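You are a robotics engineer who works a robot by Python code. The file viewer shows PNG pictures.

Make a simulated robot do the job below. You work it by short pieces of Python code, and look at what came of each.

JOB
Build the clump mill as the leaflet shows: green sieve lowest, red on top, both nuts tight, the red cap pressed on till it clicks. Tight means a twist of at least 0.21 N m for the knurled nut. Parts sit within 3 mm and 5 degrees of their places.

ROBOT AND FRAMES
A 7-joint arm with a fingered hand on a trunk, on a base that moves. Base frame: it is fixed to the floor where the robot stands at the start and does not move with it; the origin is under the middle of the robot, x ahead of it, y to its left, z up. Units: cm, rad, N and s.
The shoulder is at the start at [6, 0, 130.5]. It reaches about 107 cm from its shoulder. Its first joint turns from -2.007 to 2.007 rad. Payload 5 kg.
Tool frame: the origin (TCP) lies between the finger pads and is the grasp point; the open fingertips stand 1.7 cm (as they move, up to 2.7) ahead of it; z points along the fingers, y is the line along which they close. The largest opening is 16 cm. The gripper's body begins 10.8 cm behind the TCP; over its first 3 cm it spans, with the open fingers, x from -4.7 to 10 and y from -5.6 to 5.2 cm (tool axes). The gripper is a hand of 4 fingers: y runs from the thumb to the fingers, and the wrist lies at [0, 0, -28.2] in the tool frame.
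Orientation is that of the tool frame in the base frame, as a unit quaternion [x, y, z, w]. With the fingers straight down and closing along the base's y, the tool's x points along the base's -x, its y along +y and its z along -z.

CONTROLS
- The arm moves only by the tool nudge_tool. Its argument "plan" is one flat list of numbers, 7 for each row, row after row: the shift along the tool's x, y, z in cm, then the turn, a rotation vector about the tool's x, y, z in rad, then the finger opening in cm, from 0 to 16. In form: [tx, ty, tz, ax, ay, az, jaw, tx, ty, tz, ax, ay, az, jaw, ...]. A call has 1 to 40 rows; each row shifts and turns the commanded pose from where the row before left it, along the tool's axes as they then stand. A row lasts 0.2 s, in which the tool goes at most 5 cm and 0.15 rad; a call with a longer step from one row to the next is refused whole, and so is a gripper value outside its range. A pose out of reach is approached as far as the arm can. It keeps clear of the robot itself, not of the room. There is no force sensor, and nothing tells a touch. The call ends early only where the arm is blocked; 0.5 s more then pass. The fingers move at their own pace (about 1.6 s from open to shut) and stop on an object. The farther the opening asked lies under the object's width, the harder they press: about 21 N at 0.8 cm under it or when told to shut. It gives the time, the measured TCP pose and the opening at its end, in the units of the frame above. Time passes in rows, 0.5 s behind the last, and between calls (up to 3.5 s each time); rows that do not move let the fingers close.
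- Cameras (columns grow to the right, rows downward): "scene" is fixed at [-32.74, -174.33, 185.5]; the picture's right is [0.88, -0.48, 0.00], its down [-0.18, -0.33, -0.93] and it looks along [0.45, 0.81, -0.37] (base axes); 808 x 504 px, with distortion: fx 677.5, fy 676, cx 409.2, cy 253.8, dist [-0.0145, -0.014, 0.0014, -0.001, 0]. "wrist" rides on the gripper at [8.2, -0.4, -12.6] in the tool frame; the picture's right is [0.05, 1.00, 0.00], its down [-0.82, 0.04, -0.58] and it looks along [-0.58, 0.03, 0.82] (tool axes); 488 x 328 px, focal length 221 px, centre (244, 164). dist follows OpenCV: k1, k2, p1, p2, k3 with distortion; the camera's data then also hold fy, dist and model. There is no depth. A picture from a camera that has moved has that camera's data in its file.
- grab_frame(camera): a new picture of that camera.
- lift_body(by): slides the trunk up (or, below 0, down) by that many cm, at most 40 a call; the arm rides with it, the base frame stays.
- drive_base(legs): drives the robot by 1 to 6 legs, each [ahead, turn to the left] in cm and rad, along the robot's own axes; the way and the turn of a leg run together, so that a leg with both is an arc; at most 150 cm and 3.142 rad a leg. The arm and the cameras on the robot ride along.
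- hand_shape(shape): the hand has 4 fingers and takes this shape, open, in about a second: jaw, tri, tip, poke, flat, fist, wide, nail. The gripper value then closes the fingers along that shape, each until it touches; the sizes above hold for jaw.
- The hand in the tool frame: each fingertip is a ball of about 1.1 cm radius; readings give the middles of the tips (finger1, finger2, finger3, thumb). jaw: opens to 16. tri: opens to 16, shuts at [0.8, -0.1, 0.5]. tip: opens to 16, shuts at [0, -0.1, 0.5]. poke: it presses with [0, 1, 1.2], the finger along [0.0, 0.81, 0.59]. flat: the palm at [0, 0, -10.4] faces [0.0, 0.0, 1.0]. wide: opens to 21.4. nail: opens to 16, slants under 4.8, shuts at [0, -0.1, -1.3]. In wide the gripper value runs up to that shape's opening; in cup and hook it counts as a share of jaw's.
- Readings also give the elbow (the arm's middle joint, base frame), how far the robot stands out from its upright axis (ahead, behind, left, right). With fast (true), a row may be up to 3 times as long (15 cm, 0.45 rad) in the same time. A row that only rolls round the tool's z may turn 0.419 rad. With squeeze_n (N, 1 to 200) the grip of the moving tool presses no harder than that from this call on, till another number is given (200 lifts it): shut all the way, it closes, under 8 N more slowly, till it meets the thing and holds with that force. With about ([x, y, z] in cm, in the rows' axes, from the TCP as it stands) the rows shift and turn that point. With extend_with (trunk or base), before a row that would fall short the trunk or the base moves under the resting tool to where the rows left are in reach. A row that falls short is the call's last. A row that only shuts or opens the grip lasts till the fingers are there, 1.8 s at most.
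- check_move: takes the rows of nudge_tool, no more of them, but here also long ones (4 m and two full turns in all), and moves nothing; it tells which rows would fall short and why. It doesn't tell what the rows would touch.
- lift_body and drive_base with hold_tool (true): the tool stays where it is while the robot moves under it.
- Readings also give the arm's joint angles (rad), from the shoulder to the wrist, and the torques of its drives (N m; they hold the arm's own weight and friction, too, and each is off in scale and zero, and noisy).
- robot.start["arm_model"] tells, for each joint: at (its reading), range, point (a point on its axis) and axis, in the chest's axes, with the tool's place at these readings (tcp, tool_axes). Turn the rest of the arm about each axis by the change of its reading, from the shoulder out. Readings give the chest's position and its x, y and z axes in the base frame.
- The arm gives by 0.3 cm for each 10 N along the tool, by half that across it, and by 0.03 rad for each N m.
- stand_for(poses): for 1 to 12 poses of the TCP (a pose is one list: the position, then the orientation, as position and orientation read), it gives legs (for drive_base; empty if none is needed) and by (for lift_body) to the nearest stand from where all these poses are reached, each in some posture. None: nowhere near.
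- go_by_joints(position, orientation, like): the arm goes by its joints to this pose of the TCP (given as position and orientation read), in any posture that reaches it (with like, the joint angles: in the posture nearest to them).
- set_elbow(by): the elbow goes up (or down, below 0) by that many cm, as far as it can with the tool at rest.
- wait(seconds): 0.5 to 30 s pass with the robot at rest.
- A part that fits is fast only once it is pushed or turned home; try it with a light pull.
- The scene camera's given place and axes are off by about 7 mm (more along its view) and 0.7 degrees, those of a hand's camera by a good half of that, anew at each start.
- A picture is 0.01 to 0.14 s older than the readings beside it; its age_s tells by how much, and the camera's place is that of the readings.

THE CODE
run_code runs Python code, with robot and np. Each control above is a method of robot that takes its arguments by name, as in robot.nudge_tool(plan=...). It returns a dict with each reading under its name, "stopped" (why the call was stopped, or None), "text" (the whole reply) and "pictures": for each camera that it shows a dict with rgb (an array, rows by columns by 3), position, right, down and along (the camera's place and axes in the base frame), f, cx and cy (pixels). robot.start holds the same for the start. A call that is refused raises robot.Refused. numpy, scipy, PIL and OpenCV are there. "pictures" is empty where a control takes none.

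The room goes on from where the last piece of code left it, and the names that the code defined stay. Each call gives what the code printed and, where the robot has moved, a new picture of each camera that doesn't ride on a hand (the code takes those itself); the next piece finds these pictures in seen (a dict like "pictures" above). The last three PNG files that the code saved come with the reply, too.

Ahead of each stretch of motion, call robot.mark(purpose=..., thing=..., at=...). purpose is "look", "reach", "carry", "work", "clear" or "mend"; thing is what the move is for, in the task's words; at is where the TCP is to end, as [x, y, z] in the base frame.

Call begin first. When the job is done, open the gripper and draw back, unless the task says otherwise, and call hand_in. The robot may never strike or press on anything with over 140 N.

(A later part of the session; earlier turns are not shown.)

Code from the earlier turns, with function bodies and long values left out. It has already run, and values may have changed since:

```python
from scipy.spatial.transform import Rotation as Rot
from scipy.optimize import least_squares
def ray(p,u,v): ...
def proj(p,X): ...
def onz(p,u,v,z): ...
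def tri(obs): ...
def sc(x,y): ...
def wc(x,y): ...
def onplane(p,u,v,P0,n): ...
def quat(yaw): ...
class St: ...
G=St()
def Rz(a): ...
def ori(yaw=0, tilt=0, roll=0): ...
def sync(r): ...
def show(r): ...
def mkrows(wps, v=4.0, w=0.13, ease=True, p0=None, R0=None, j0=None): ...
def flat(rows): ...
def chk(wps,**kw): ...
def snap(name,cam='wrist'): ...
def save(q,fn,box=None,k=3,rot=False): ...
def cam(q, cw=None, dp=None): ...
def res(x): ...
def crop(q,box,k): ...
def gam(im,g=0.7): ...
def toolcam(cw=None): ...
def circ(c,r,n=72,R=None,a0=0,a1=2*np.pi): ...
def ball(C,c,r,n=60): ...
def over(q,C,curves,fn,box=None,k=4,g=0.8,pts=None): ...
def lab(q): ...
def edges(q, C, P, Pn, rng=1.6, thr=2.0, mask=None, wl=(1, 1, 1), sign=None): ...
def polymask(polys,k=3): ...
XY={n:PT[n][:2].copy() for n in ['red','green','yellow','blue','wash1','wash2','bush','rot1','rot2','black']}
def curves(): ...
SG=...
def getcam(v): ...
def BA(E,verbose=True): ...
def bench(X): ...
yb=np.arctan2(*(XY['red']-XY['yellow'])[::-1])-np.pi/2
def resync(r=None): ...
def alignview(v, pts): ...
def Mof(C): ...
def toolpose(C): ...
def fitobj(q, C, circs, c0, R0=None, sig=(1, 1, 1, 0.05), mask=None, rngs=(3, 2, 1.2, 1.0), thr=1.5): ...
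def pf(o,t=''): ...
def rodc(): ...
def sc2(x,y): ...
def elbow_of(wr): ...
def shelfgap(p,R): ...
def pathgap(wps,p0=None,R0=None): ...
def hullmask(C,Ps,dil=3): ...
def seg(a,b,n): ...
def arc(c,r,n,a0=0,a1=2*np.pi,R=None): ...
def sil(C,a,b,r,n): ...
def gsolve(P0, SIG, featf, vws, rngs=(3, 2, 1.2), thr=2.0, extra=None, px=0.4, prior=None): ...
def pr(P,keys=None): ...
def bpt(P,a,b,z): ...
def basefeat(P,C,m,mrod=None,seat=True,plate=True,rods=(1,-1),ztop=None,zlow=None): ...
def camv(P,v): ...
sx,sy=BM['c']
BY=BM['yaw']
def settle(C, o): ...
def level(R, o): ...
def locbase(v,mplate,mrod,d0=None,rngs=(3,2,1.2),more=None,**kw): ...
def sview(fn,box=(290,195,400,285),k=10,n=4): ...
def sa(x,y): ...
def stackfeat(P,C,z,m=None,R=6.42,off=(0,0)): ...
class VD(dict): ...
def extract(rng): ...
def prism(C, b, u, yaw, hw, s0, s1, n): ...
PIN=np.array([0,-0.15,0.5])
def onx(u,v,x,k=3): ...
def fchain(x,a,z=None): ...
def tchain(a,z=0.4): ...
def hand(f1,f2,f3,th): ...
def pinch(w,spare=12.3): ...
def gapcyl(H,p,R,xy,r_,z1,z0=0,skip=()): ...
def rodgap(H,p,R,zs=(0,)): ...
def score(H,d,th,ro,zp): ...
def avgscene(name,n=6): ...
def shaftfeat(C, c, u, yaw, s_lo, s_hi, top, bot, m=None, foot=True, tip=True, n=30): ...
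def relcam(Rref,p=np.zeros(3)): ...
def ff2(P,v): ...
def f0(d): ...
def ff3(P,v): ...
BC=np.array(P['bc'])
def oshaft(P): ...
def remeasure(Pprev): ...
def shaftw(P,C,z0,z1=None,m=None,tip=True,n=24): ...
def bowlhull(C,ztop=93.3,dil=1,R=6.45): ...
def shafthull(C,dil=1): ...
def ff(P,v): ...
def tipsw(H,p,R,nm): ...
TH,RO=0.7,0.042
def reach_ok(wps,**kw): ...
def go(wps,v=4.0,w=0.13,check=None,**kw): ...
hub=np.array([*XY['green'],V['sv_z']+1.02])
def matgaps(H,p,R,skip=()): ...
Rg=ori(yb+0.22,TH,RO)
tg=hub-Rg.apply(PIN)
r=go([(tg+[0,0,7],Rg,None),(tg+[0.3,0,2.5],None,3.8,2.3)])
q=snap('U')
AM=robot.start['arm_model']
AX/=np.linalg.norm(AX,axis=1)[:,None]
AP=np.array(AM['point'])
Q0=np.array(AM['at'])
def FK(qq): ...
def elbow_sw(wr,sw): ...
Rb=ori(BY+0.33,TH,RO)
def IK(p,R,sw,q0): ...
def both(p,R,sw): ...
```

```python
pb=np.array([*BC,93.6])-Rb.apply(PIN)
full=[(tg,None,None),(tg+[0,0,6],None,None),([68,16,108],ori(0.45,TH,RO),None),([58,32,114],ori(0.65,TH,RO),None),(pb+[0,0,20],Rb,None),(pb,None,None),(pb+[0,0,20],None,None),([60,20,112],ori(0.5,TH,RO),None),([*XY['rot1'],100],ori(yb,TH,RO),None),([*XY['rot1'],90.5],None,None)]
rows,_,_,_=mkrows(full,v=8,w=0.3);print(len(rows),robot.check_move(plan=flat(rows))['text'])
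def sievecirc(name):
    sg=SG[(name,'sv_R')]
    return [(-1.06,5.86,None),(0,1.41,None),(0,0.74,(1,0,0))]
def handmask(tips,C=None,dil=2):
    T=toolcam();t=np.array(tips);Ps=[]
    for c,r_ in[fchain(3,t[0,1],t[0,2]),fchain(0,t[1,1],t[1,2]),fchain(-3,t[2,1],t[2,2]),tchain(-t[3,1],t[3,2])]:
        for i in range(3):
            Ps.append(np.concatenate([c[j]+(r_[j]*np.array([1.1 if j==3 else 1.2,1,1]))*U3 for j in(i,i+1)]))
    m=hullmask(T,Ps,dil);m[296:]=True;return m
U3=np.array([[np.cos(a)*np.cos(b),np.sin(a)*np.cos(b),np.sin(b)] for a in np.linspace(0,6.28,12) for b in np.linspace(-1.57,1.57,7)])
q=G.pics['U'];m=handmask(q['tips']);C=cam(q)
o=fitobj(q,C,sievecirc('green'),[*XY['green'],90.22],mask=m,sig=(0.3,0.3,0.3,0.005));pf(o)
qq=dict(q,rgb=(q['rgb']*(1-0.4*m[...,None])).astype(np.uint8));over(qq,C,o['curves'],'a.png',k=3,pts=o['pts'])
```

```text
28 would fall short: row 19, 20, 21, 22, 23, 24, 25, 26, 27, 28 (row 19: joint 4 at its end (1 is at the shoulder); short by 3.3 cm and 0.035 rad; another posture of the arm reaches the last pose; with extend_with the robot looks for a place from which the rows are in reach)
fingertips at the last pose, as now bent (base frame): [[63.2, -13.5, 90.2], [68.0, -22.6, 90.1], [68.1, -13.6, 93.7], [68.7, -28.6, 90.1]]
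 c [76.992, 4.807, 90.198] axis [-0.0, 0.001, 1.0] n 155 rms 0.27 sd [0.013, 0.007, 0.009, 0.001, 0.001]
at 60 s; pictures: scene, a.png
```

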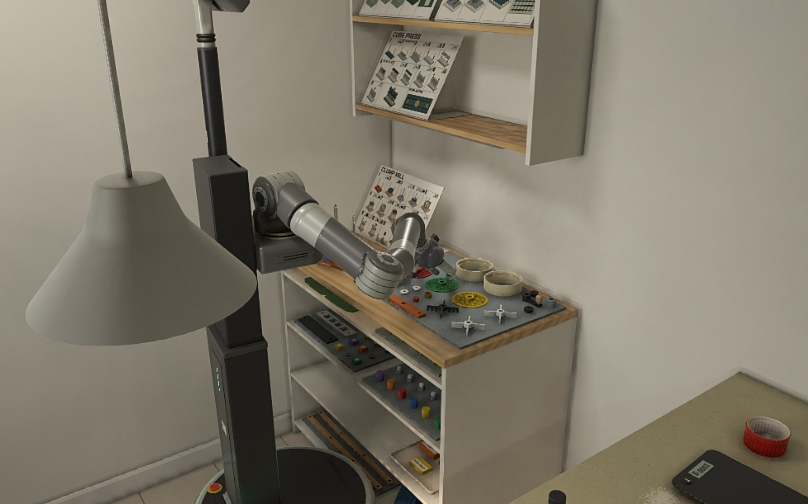

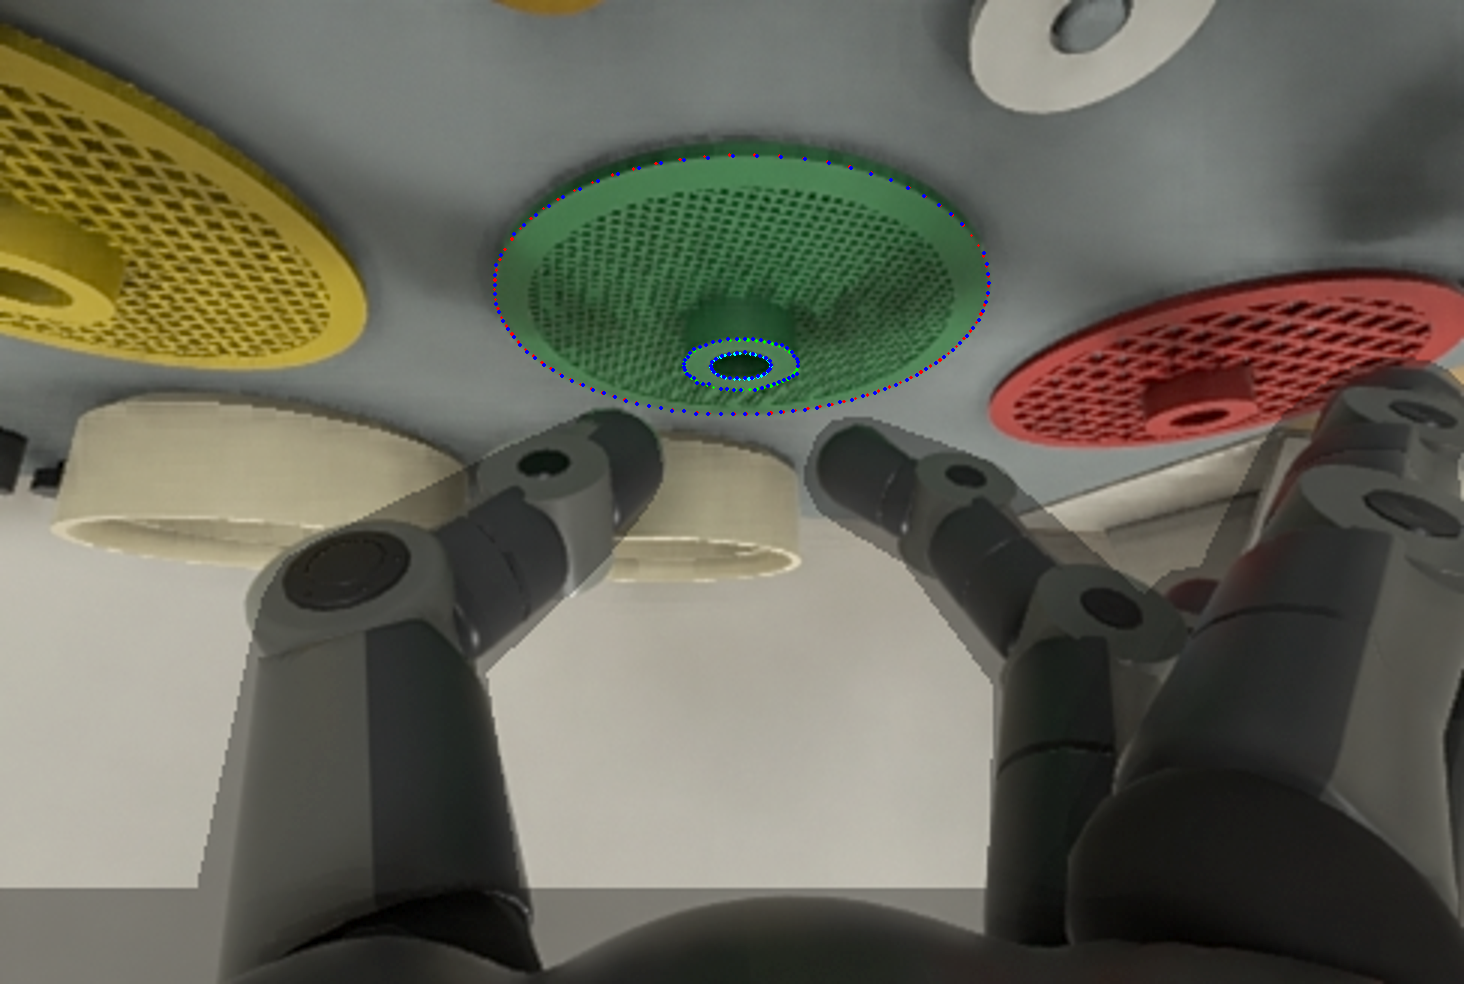

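```python
PIN=np.array([0.0,-0.02,0.46])
G.p,G.R=toolpose(C)
robot.mark(purpose='reach',thing='green sieve',at=tg.tolist())
tg=o['c']+[0,0,-0.06]-Rg.apply(PIN)
r=go([(tg+[0,0,0.6],Rg,None,1.0),(tg,None,None,0.3)]);print(r['fingertips'])
def heldfit(name,circs,c0,R0,sig=(0.3,0.3,0.3,0.03),fn='a.png',box=(130,60,360,220),k=7,rngs=(4,2.5,1.5,1.0),extra_mask=None):
    q=snap(name);m=handmask(q['tips'])
    if extra_mask is not None: m=m|extra_mask
    o=fitobj(q,toolcam(),circs,c0,R0,mask=m,sig=sig,rngs=rngs);pf(o,'in tool')
    if fn: over(q,toolcam(),o['curves'],fn,box,k,pts=o['pts'])
    return o
og=heldfit('V',sievecirc('green'),PIN+Rg.inv().apply([0,0,0.06]),Rg.inv());print('hub top from pinch (level frame)',ori(0,TH,RO).apply(og['c']-PIN))
```

```text
t 61.6 pos [76.8, 4.82, 91.22] err [0.09 0.11 0.73] rerr [-0.01, -0.014, 0.004] grip 3.95 stopped None
  q [1.26, 1.911, 1.248, 2.185, -2.815, 1.131, -1.054] tau [-0.21, -15.02, 3.85, 3.81, 1.96, 1.64, 0.67] elbow [35.75, -33.14, 116.61] chest [14.65, 0.01, 130.48]
[[3.05, 12.45, -1.48], [0.02, 2.92, 0.59], [-3.02, 12.31, -1.31], [-0.01, -3.15, 0.27]]
in tool c [-0.18, -0.037, 0.719] axis [-0.618, 0.023, -0.786] n 43 rms 0.5 sd [0.031, 0.018, 0.054, 0.006, 0.004]
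hub top from pinch (level frame) [ 0.3  -0.01 -0.08]
at 62 s; pictures: scene, a.png
```

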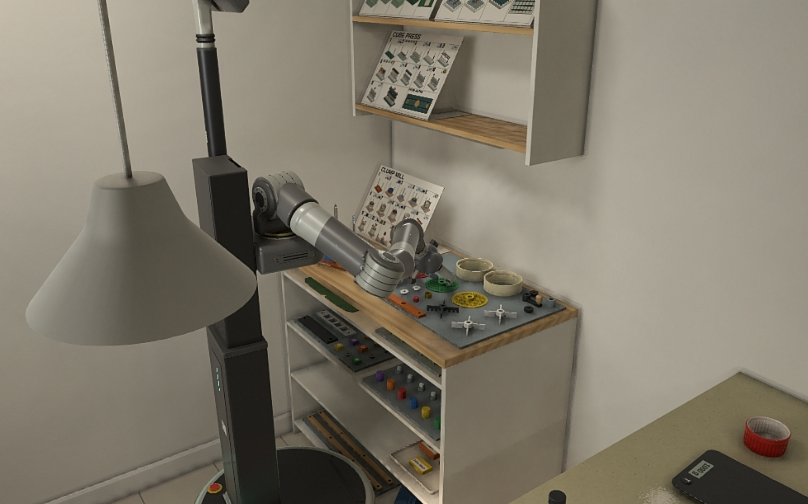

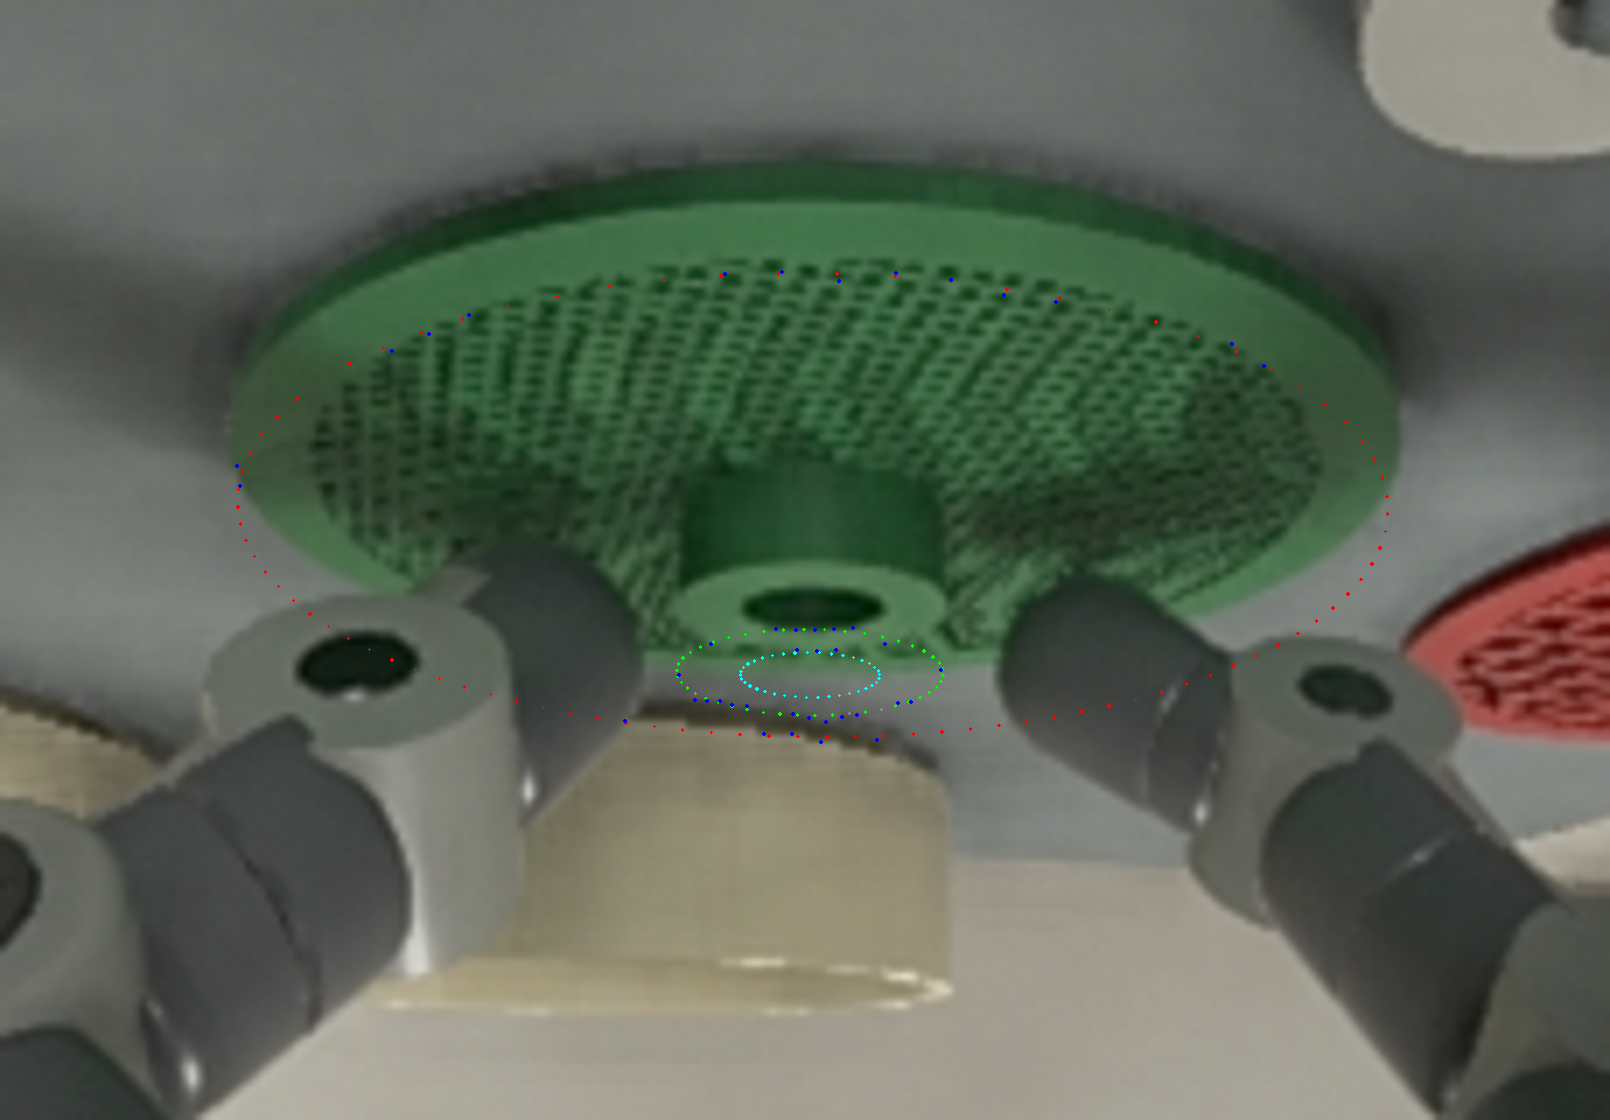

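```python
def wrench(r1,tau0):
    p,R,pts,axs=FK(r1['joint angles']);dt=np.array(r1['joint torques'])-np.array(tau0)
    J=np.array([np.r_[np.cross(a,p-o)/100,a] for a,o in zip(axs,pts)])
    Wt=1/np.array([.5,.7,.7,.5,.15,.15,.07]);w=np.linalg.lstsq(J*Wt[:,None],-dt*Wt,rcond=None)[0]
    F,M=w[:3],w[3:];r0=np.cross(F,M)/(F@F)*100
    return F,M,R.inv().apply(r0),R.inv().apply(F/np.linalg.norm(F))
print(wrench(G.last,[0.35,-18.1,13.81,6.07,-0.76,-0.99,0.21]))
q=G.pics['V'];save(q,'a.png');sview('s.png',(370,215,480,315),11)
```

```text
(array([ 4.24, -1.17, 16.59]), array([-0.37,  0.15,  0.35]), array([ 1.31, -2.1 , -1.3 ]), array([-0.79, -0.12, -0.6 ]))
at 62 s; pictures: a.png, s.png
```

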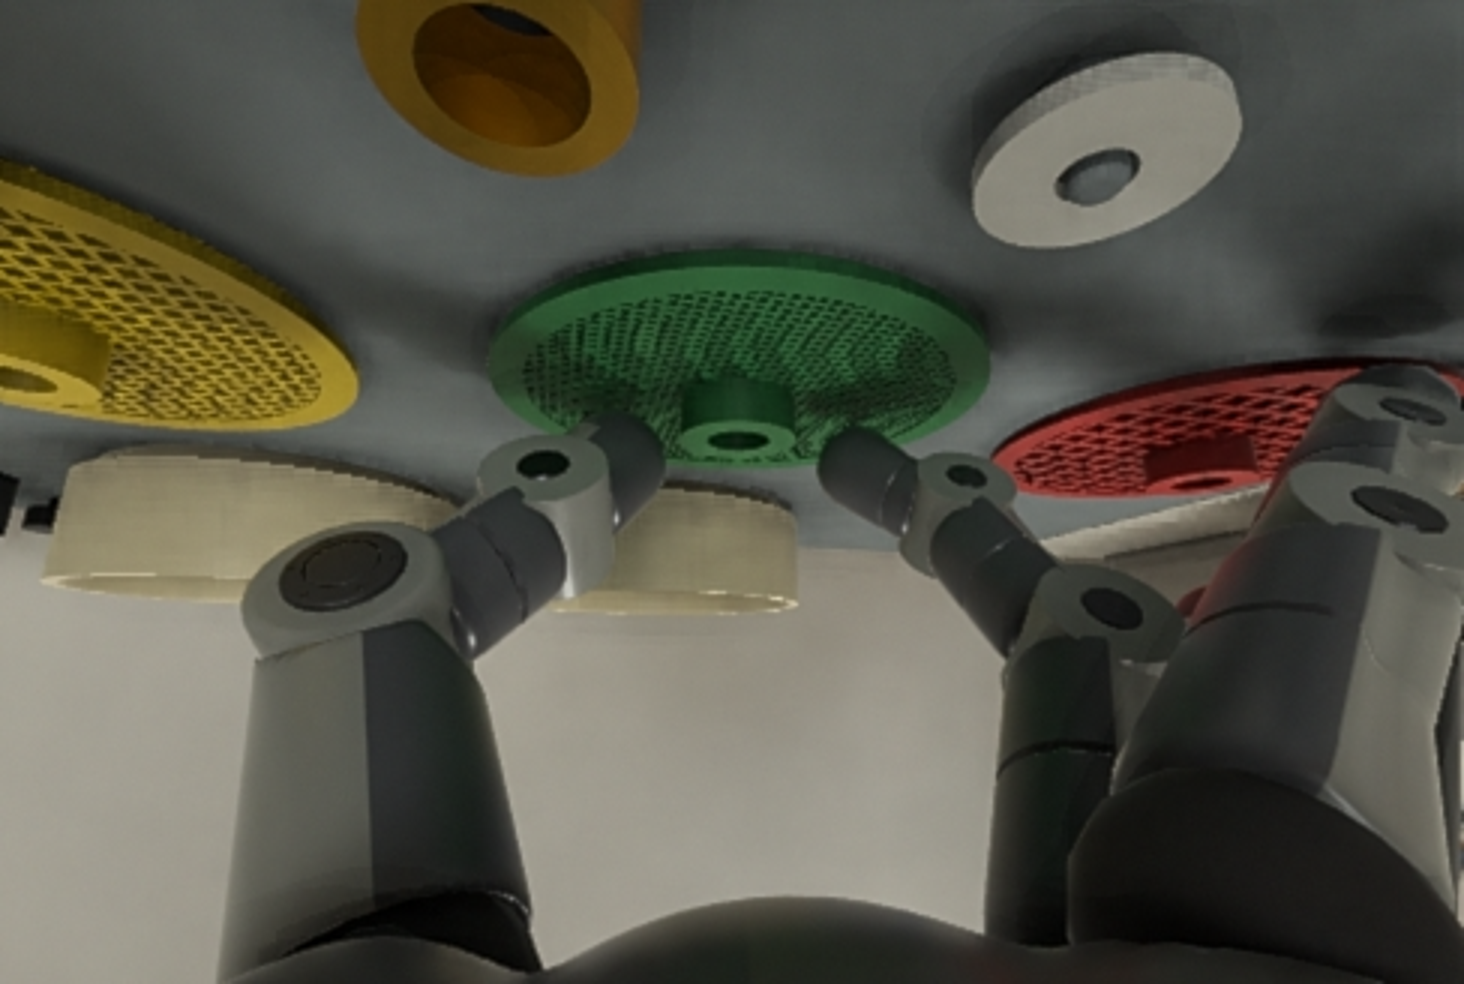

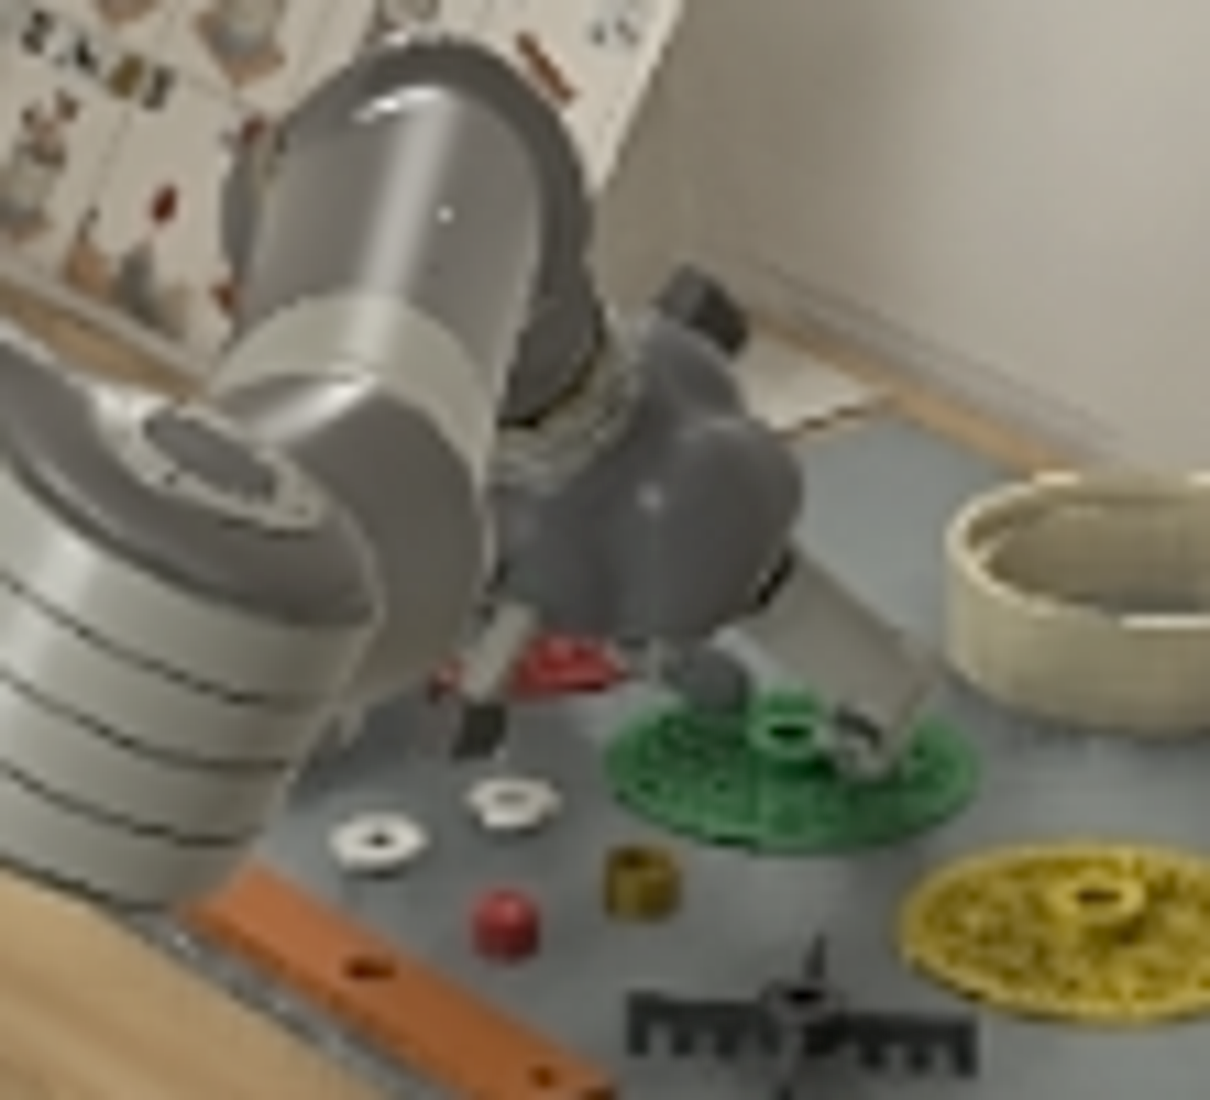

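```python
r=go([(G.p+[0,0,0.55],None,None,0.6)],quiet=True)
r=go([(None,None,0)],squeeze_n=5,hold=1);print(r['fingertips'])
og=heldfit('V',sievecirc('green'),PIN+Rg.inv().apply([0,0,-0.75]),Rg.inv());print('hub top from pinch (level frame)',ori(0,TH,RO).apply(og['c']-PIN))
```

```text
t 63.5 pos [76.67, 4.65, 91.41] err [-0.04 -0.06  0.37] rerr [-0.005, -0.002, 0.001] grip 1.74 stopped None
  q [1.258, 1.904, 1.255, 2.185, -2.798, 1.133, -1.054] tau [0.14, -17.25, 10.51, 4.0, 0.34, 0.02, 0.37] elbow [35.5, -33.04, 116.49] chest [14.76, 0.06, 130.44]
[[3.05, 12.45, -1.48], [-0.03, 2.53, 0.74], [-3.02, 12.31, -1.31], [0.04, -1.8, 0.32]]
in tool c [0.185, -0.104, 1.644] axis [-0.647, 0.01, -0.763] n 50 rms 0.49 sd [0.017, 0.011, 0.028, 0.003, 0.003]
hub top from pinch (level frame) [ 0.62 -0.04 -1.03]
at 64 s; pictures: scene, a.png
```

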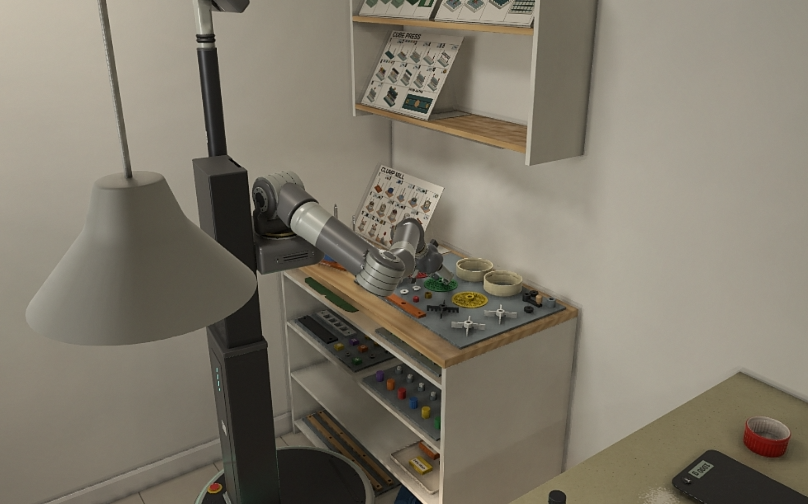

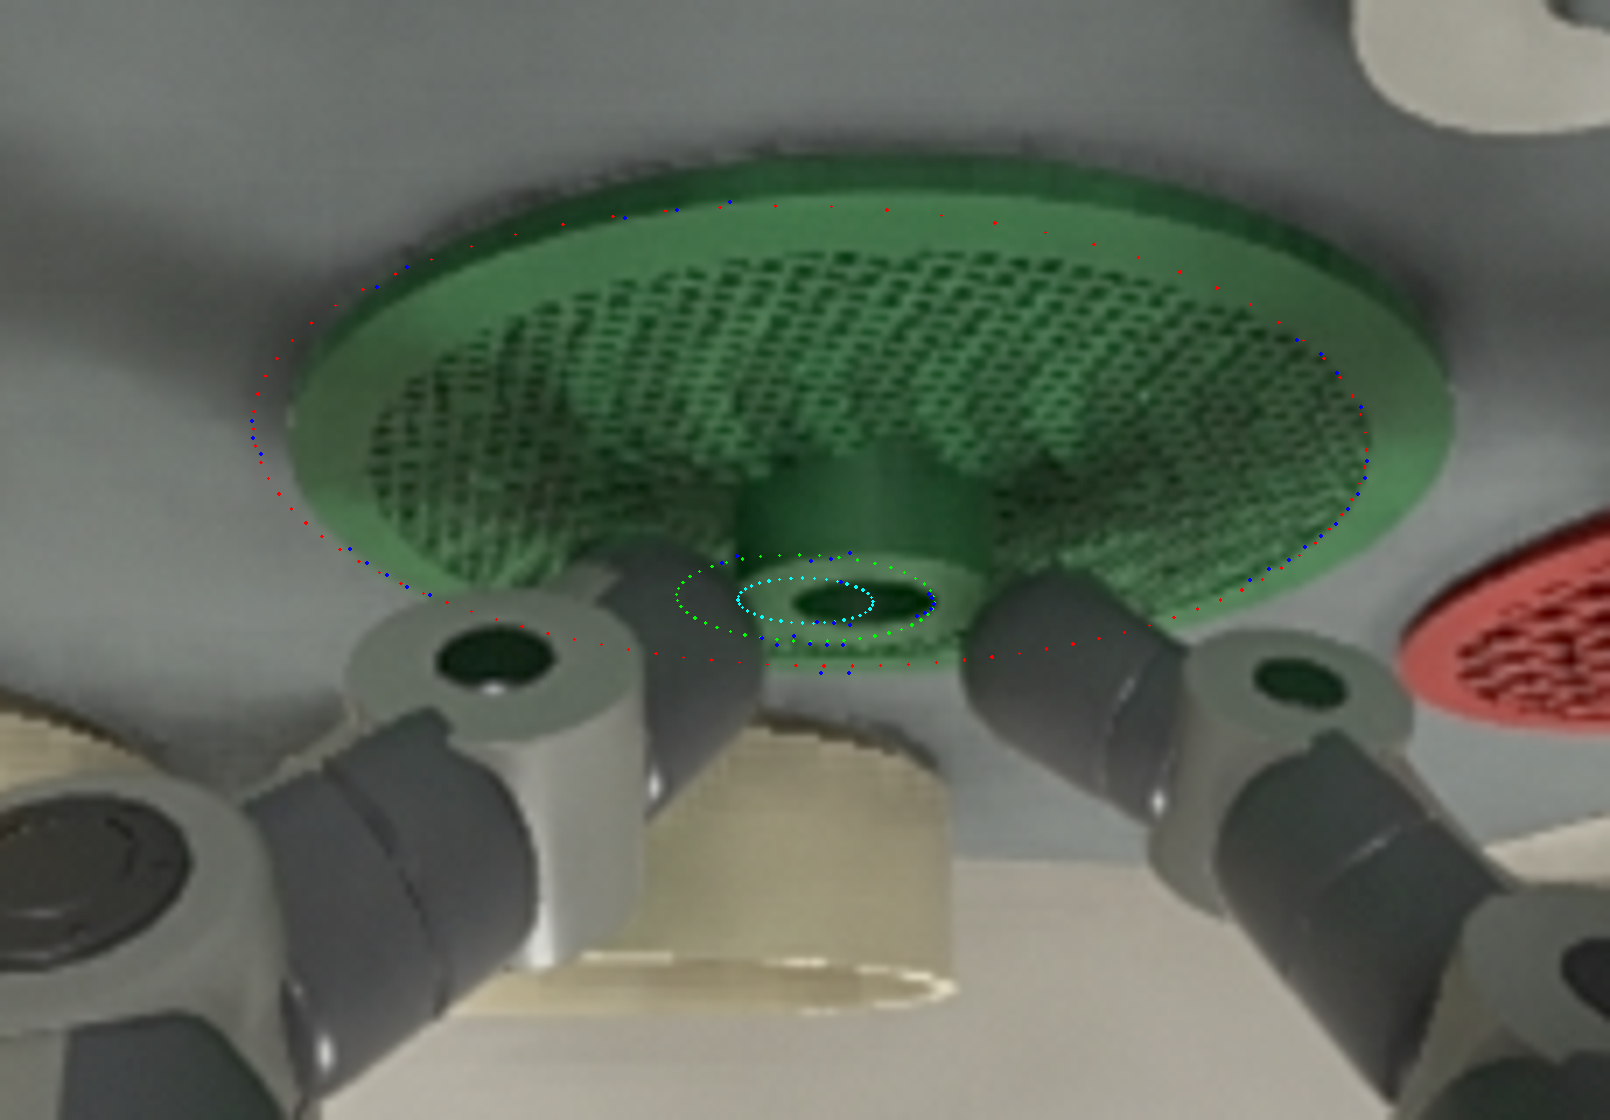

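```python
robot.mark(purpose='mend',thing='green sieve',at=[76.8,5.3,94])
go([(G.p+[0,0,0.35],None,3.6,0.2)],quiet=True)
Rv=ori(-0.2)
wps=[(G.p+[0,0,2.2],None,4.5,1.5),([76.9,5.3,96.0],Rv,6)]
r=go(wps,check=True)
r=robot.set_elbow(by=45);print(r['text']);G.last=r
```

```text
t 66.9 pos [76.84, 5.58, 96.12] err [-0.06  0.28  0.12] rerr [0.0, 0.004, -0.0] grip 5.9 stopped None
  q [0.784, 1.648, 1.492, 1.73, -2.227, 1.824, -0.99] tau [1.42, -27.54, 15.38, 1.04, 0.0, -0.04, 0.02] elbow [51.0, -24.4, 127.0] chest [14.96, 0.06, 130.34]
Traceback (most recent call last):
  File "code54", line 7, in <module>
    r=robot.set_elbow(by=45);print(r['text']);G.last=r
Refused: 45 is not a number from -40 to 40
at 67 s; pictures: scene
```

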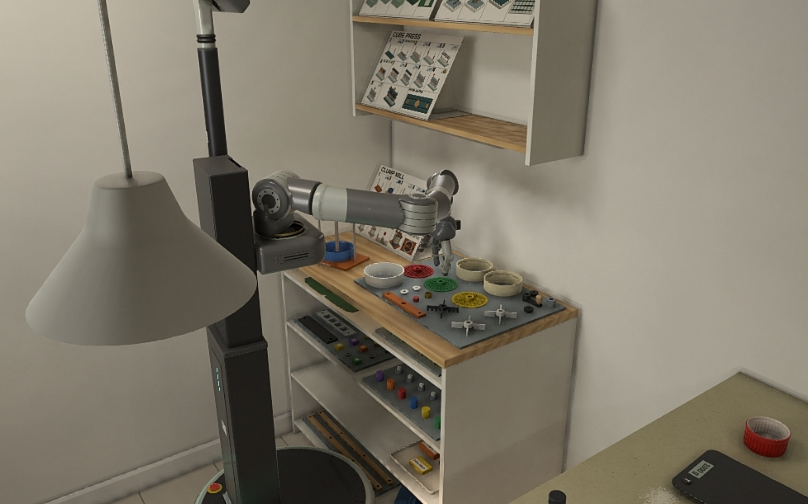

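```python
print(shelfgap(G.p,G.R))
r=robot.set_elbow(by=26);G.last=r;show(r)
r=robot.hand_shape(shape='nail');G.last=r;G.jaw=16;print(r['fingertips'],r['grip_width'])
sync(r)
r=go([([76.7,5.3,94.0],Rv,3.8,0.35)],hold=2);print(r['fingertips'])
q=snap('W');over(q,cam(q),[circ([76.8,5.3,90.22],1.41),circ([76.8,5.3,89.16],5.86)],'a.png',k=4);sview('s.png',(405,215,485,300),13)
```

```text
(np.float64(11.355696440702705), np.float64(56.519384285393635))
t 69.5 pos [76.85, 5.59, 96.08] err [-0.05  0.29  0.08] rerr [0.0, 0.0, -0.0] grip 5.97 stopped None
  q [0.281, 0.874, 0.49, 1.731, -0.808, 0.803, -1.042] tau [1.43, -29.48, 5.64, -7.09, -0.11, 0.14, 0.14] elbow [51.94, -6.68, 152.22] chest [14.82, 0.05, 130.35]
[[3.05, 12.45, -1.48], [0.02, 8.91, 0.66], [-2.93, 12.18, -1.21], [-0.06, -8.97, 0.49]] 15.92
t 72.5 pos [76.57, 5.31, 93.84] err [-0.13  0.01 -0.16] rerr [-0.002, 0.002, -0.0] grip 4.97 stopped None
  q [0.271, 0.913, 0.471, 1.726, -0.822, 0.766, -1.018] tau [0.05, -30.52, 5.6, -6.63, -0.04, 0.08, 0.15] elbow [52.95, -6.74, 151.12] chest [14.91, 0.04, 130.24]
[[3.05, 12.45, -1.48], [0.0, 3.01, -1.18], [-3.01, 12.22, -1.1], [0.01, -3.85, -0.93]]
at 73 s; pictures: scene, a.png, s.png
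```

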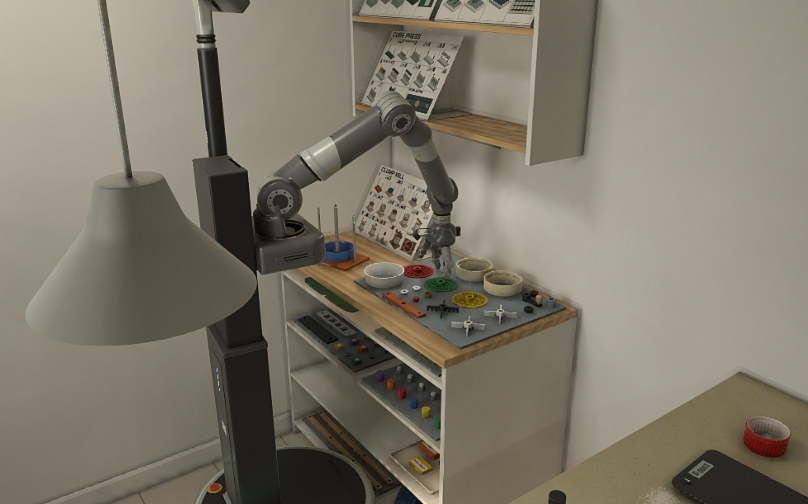

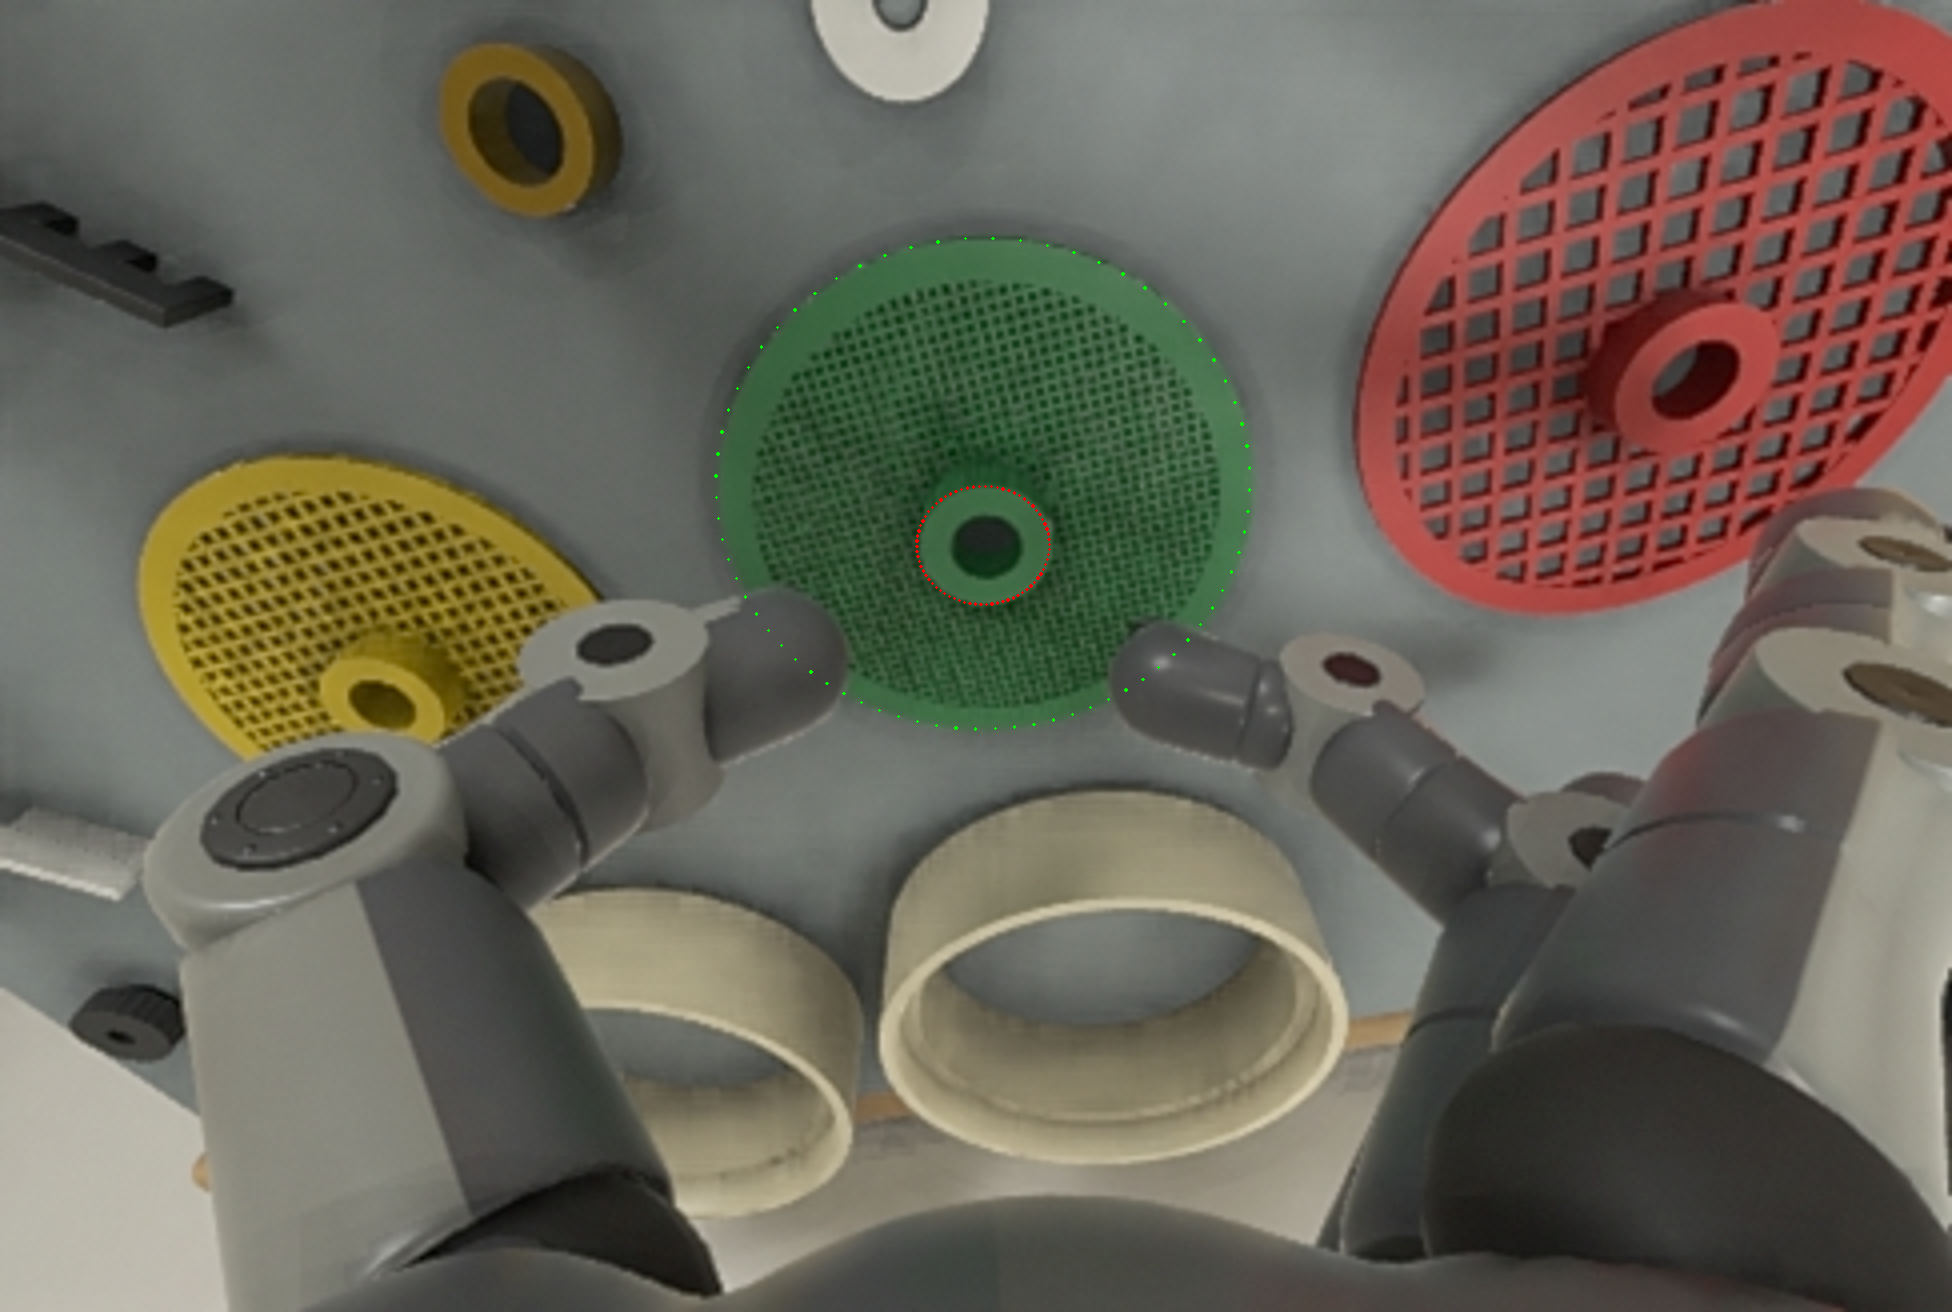

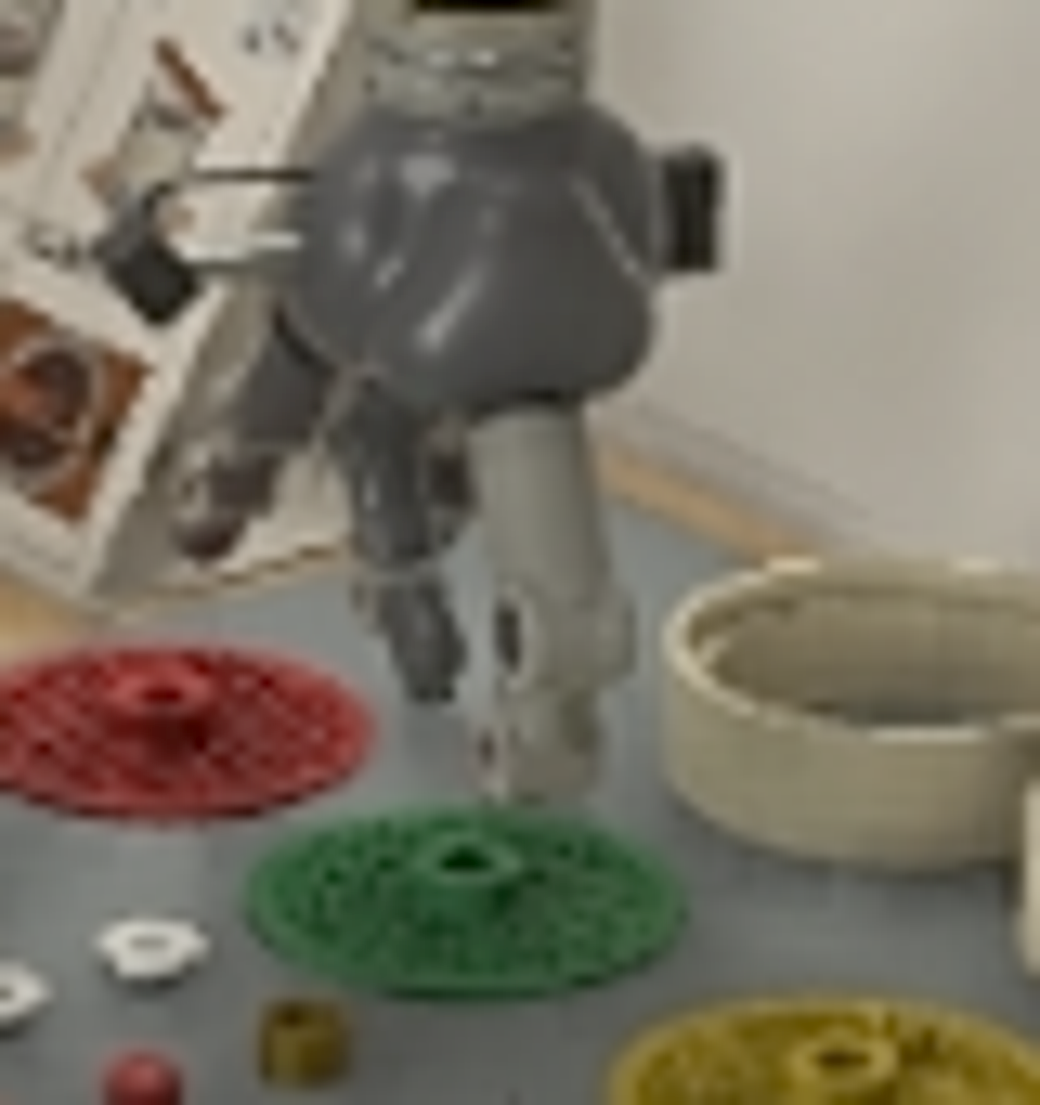

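```python
C=cam(q);o=fitobj(q,C,sievecirc('green'),[76.83,5.36,90.22],mask=polymask([[(140,1312),(140,740),(520,600),(790,575),(860,660),(740,1312)],[(1100,690),(1130,605),(1952,600),(1952,1312),(1300,1312)]],4),sig=(0.3,0.3,0.1,0.005));pf(o)
G.p,G.R=toolpose(C)
Rv=ori(-0.45);NP=np.array([0,0.0,0])
tg=np.array([*o['c'][:2],o['c'][2]-1.06+0.55])
robot.mark(purpose='reach',thing='green sieve',at=tg.tolist())
r=go([(tg+[0,0,1.5],Rv,None,1.3),(tg,None,None,0.5)]);print(r['fingertips'])
q=snap('X');over(q,cam(q),o['curves'],'a.png',(110,60,380,230),7)
```

```text
c [76.792, 5.371, 90.261] axis [-0.002, -0.001, 1.0] n 128 rms 0.17 sd [0.007, 0.006, 0.015, 0.003, 0.003]
t 74.6 pos [76.61, 5.23, 89.73] err [-0.18 -0.14 -0.02] rerr [-0.002, -0.002, 0.0] grip 3.77 stopped None
  q [0.202, 0.979, 0.382, 1.696, -0.778, 0.677, -0.75] tau [0.01, -30.66, 5.12, -5.98, -0.07, 0.02, 0.22] elbow [54.73, -4.97, 148.75] chest [14.91, 0.04, 130.25]
[[3.01, 12.27, -1.26], [-0.02, 2.84, -1.25], [-2.98, 11.98, -1.08], [-0.01, -3.13, -1.26]]
at 75 s; pictures: scene, a.png
```

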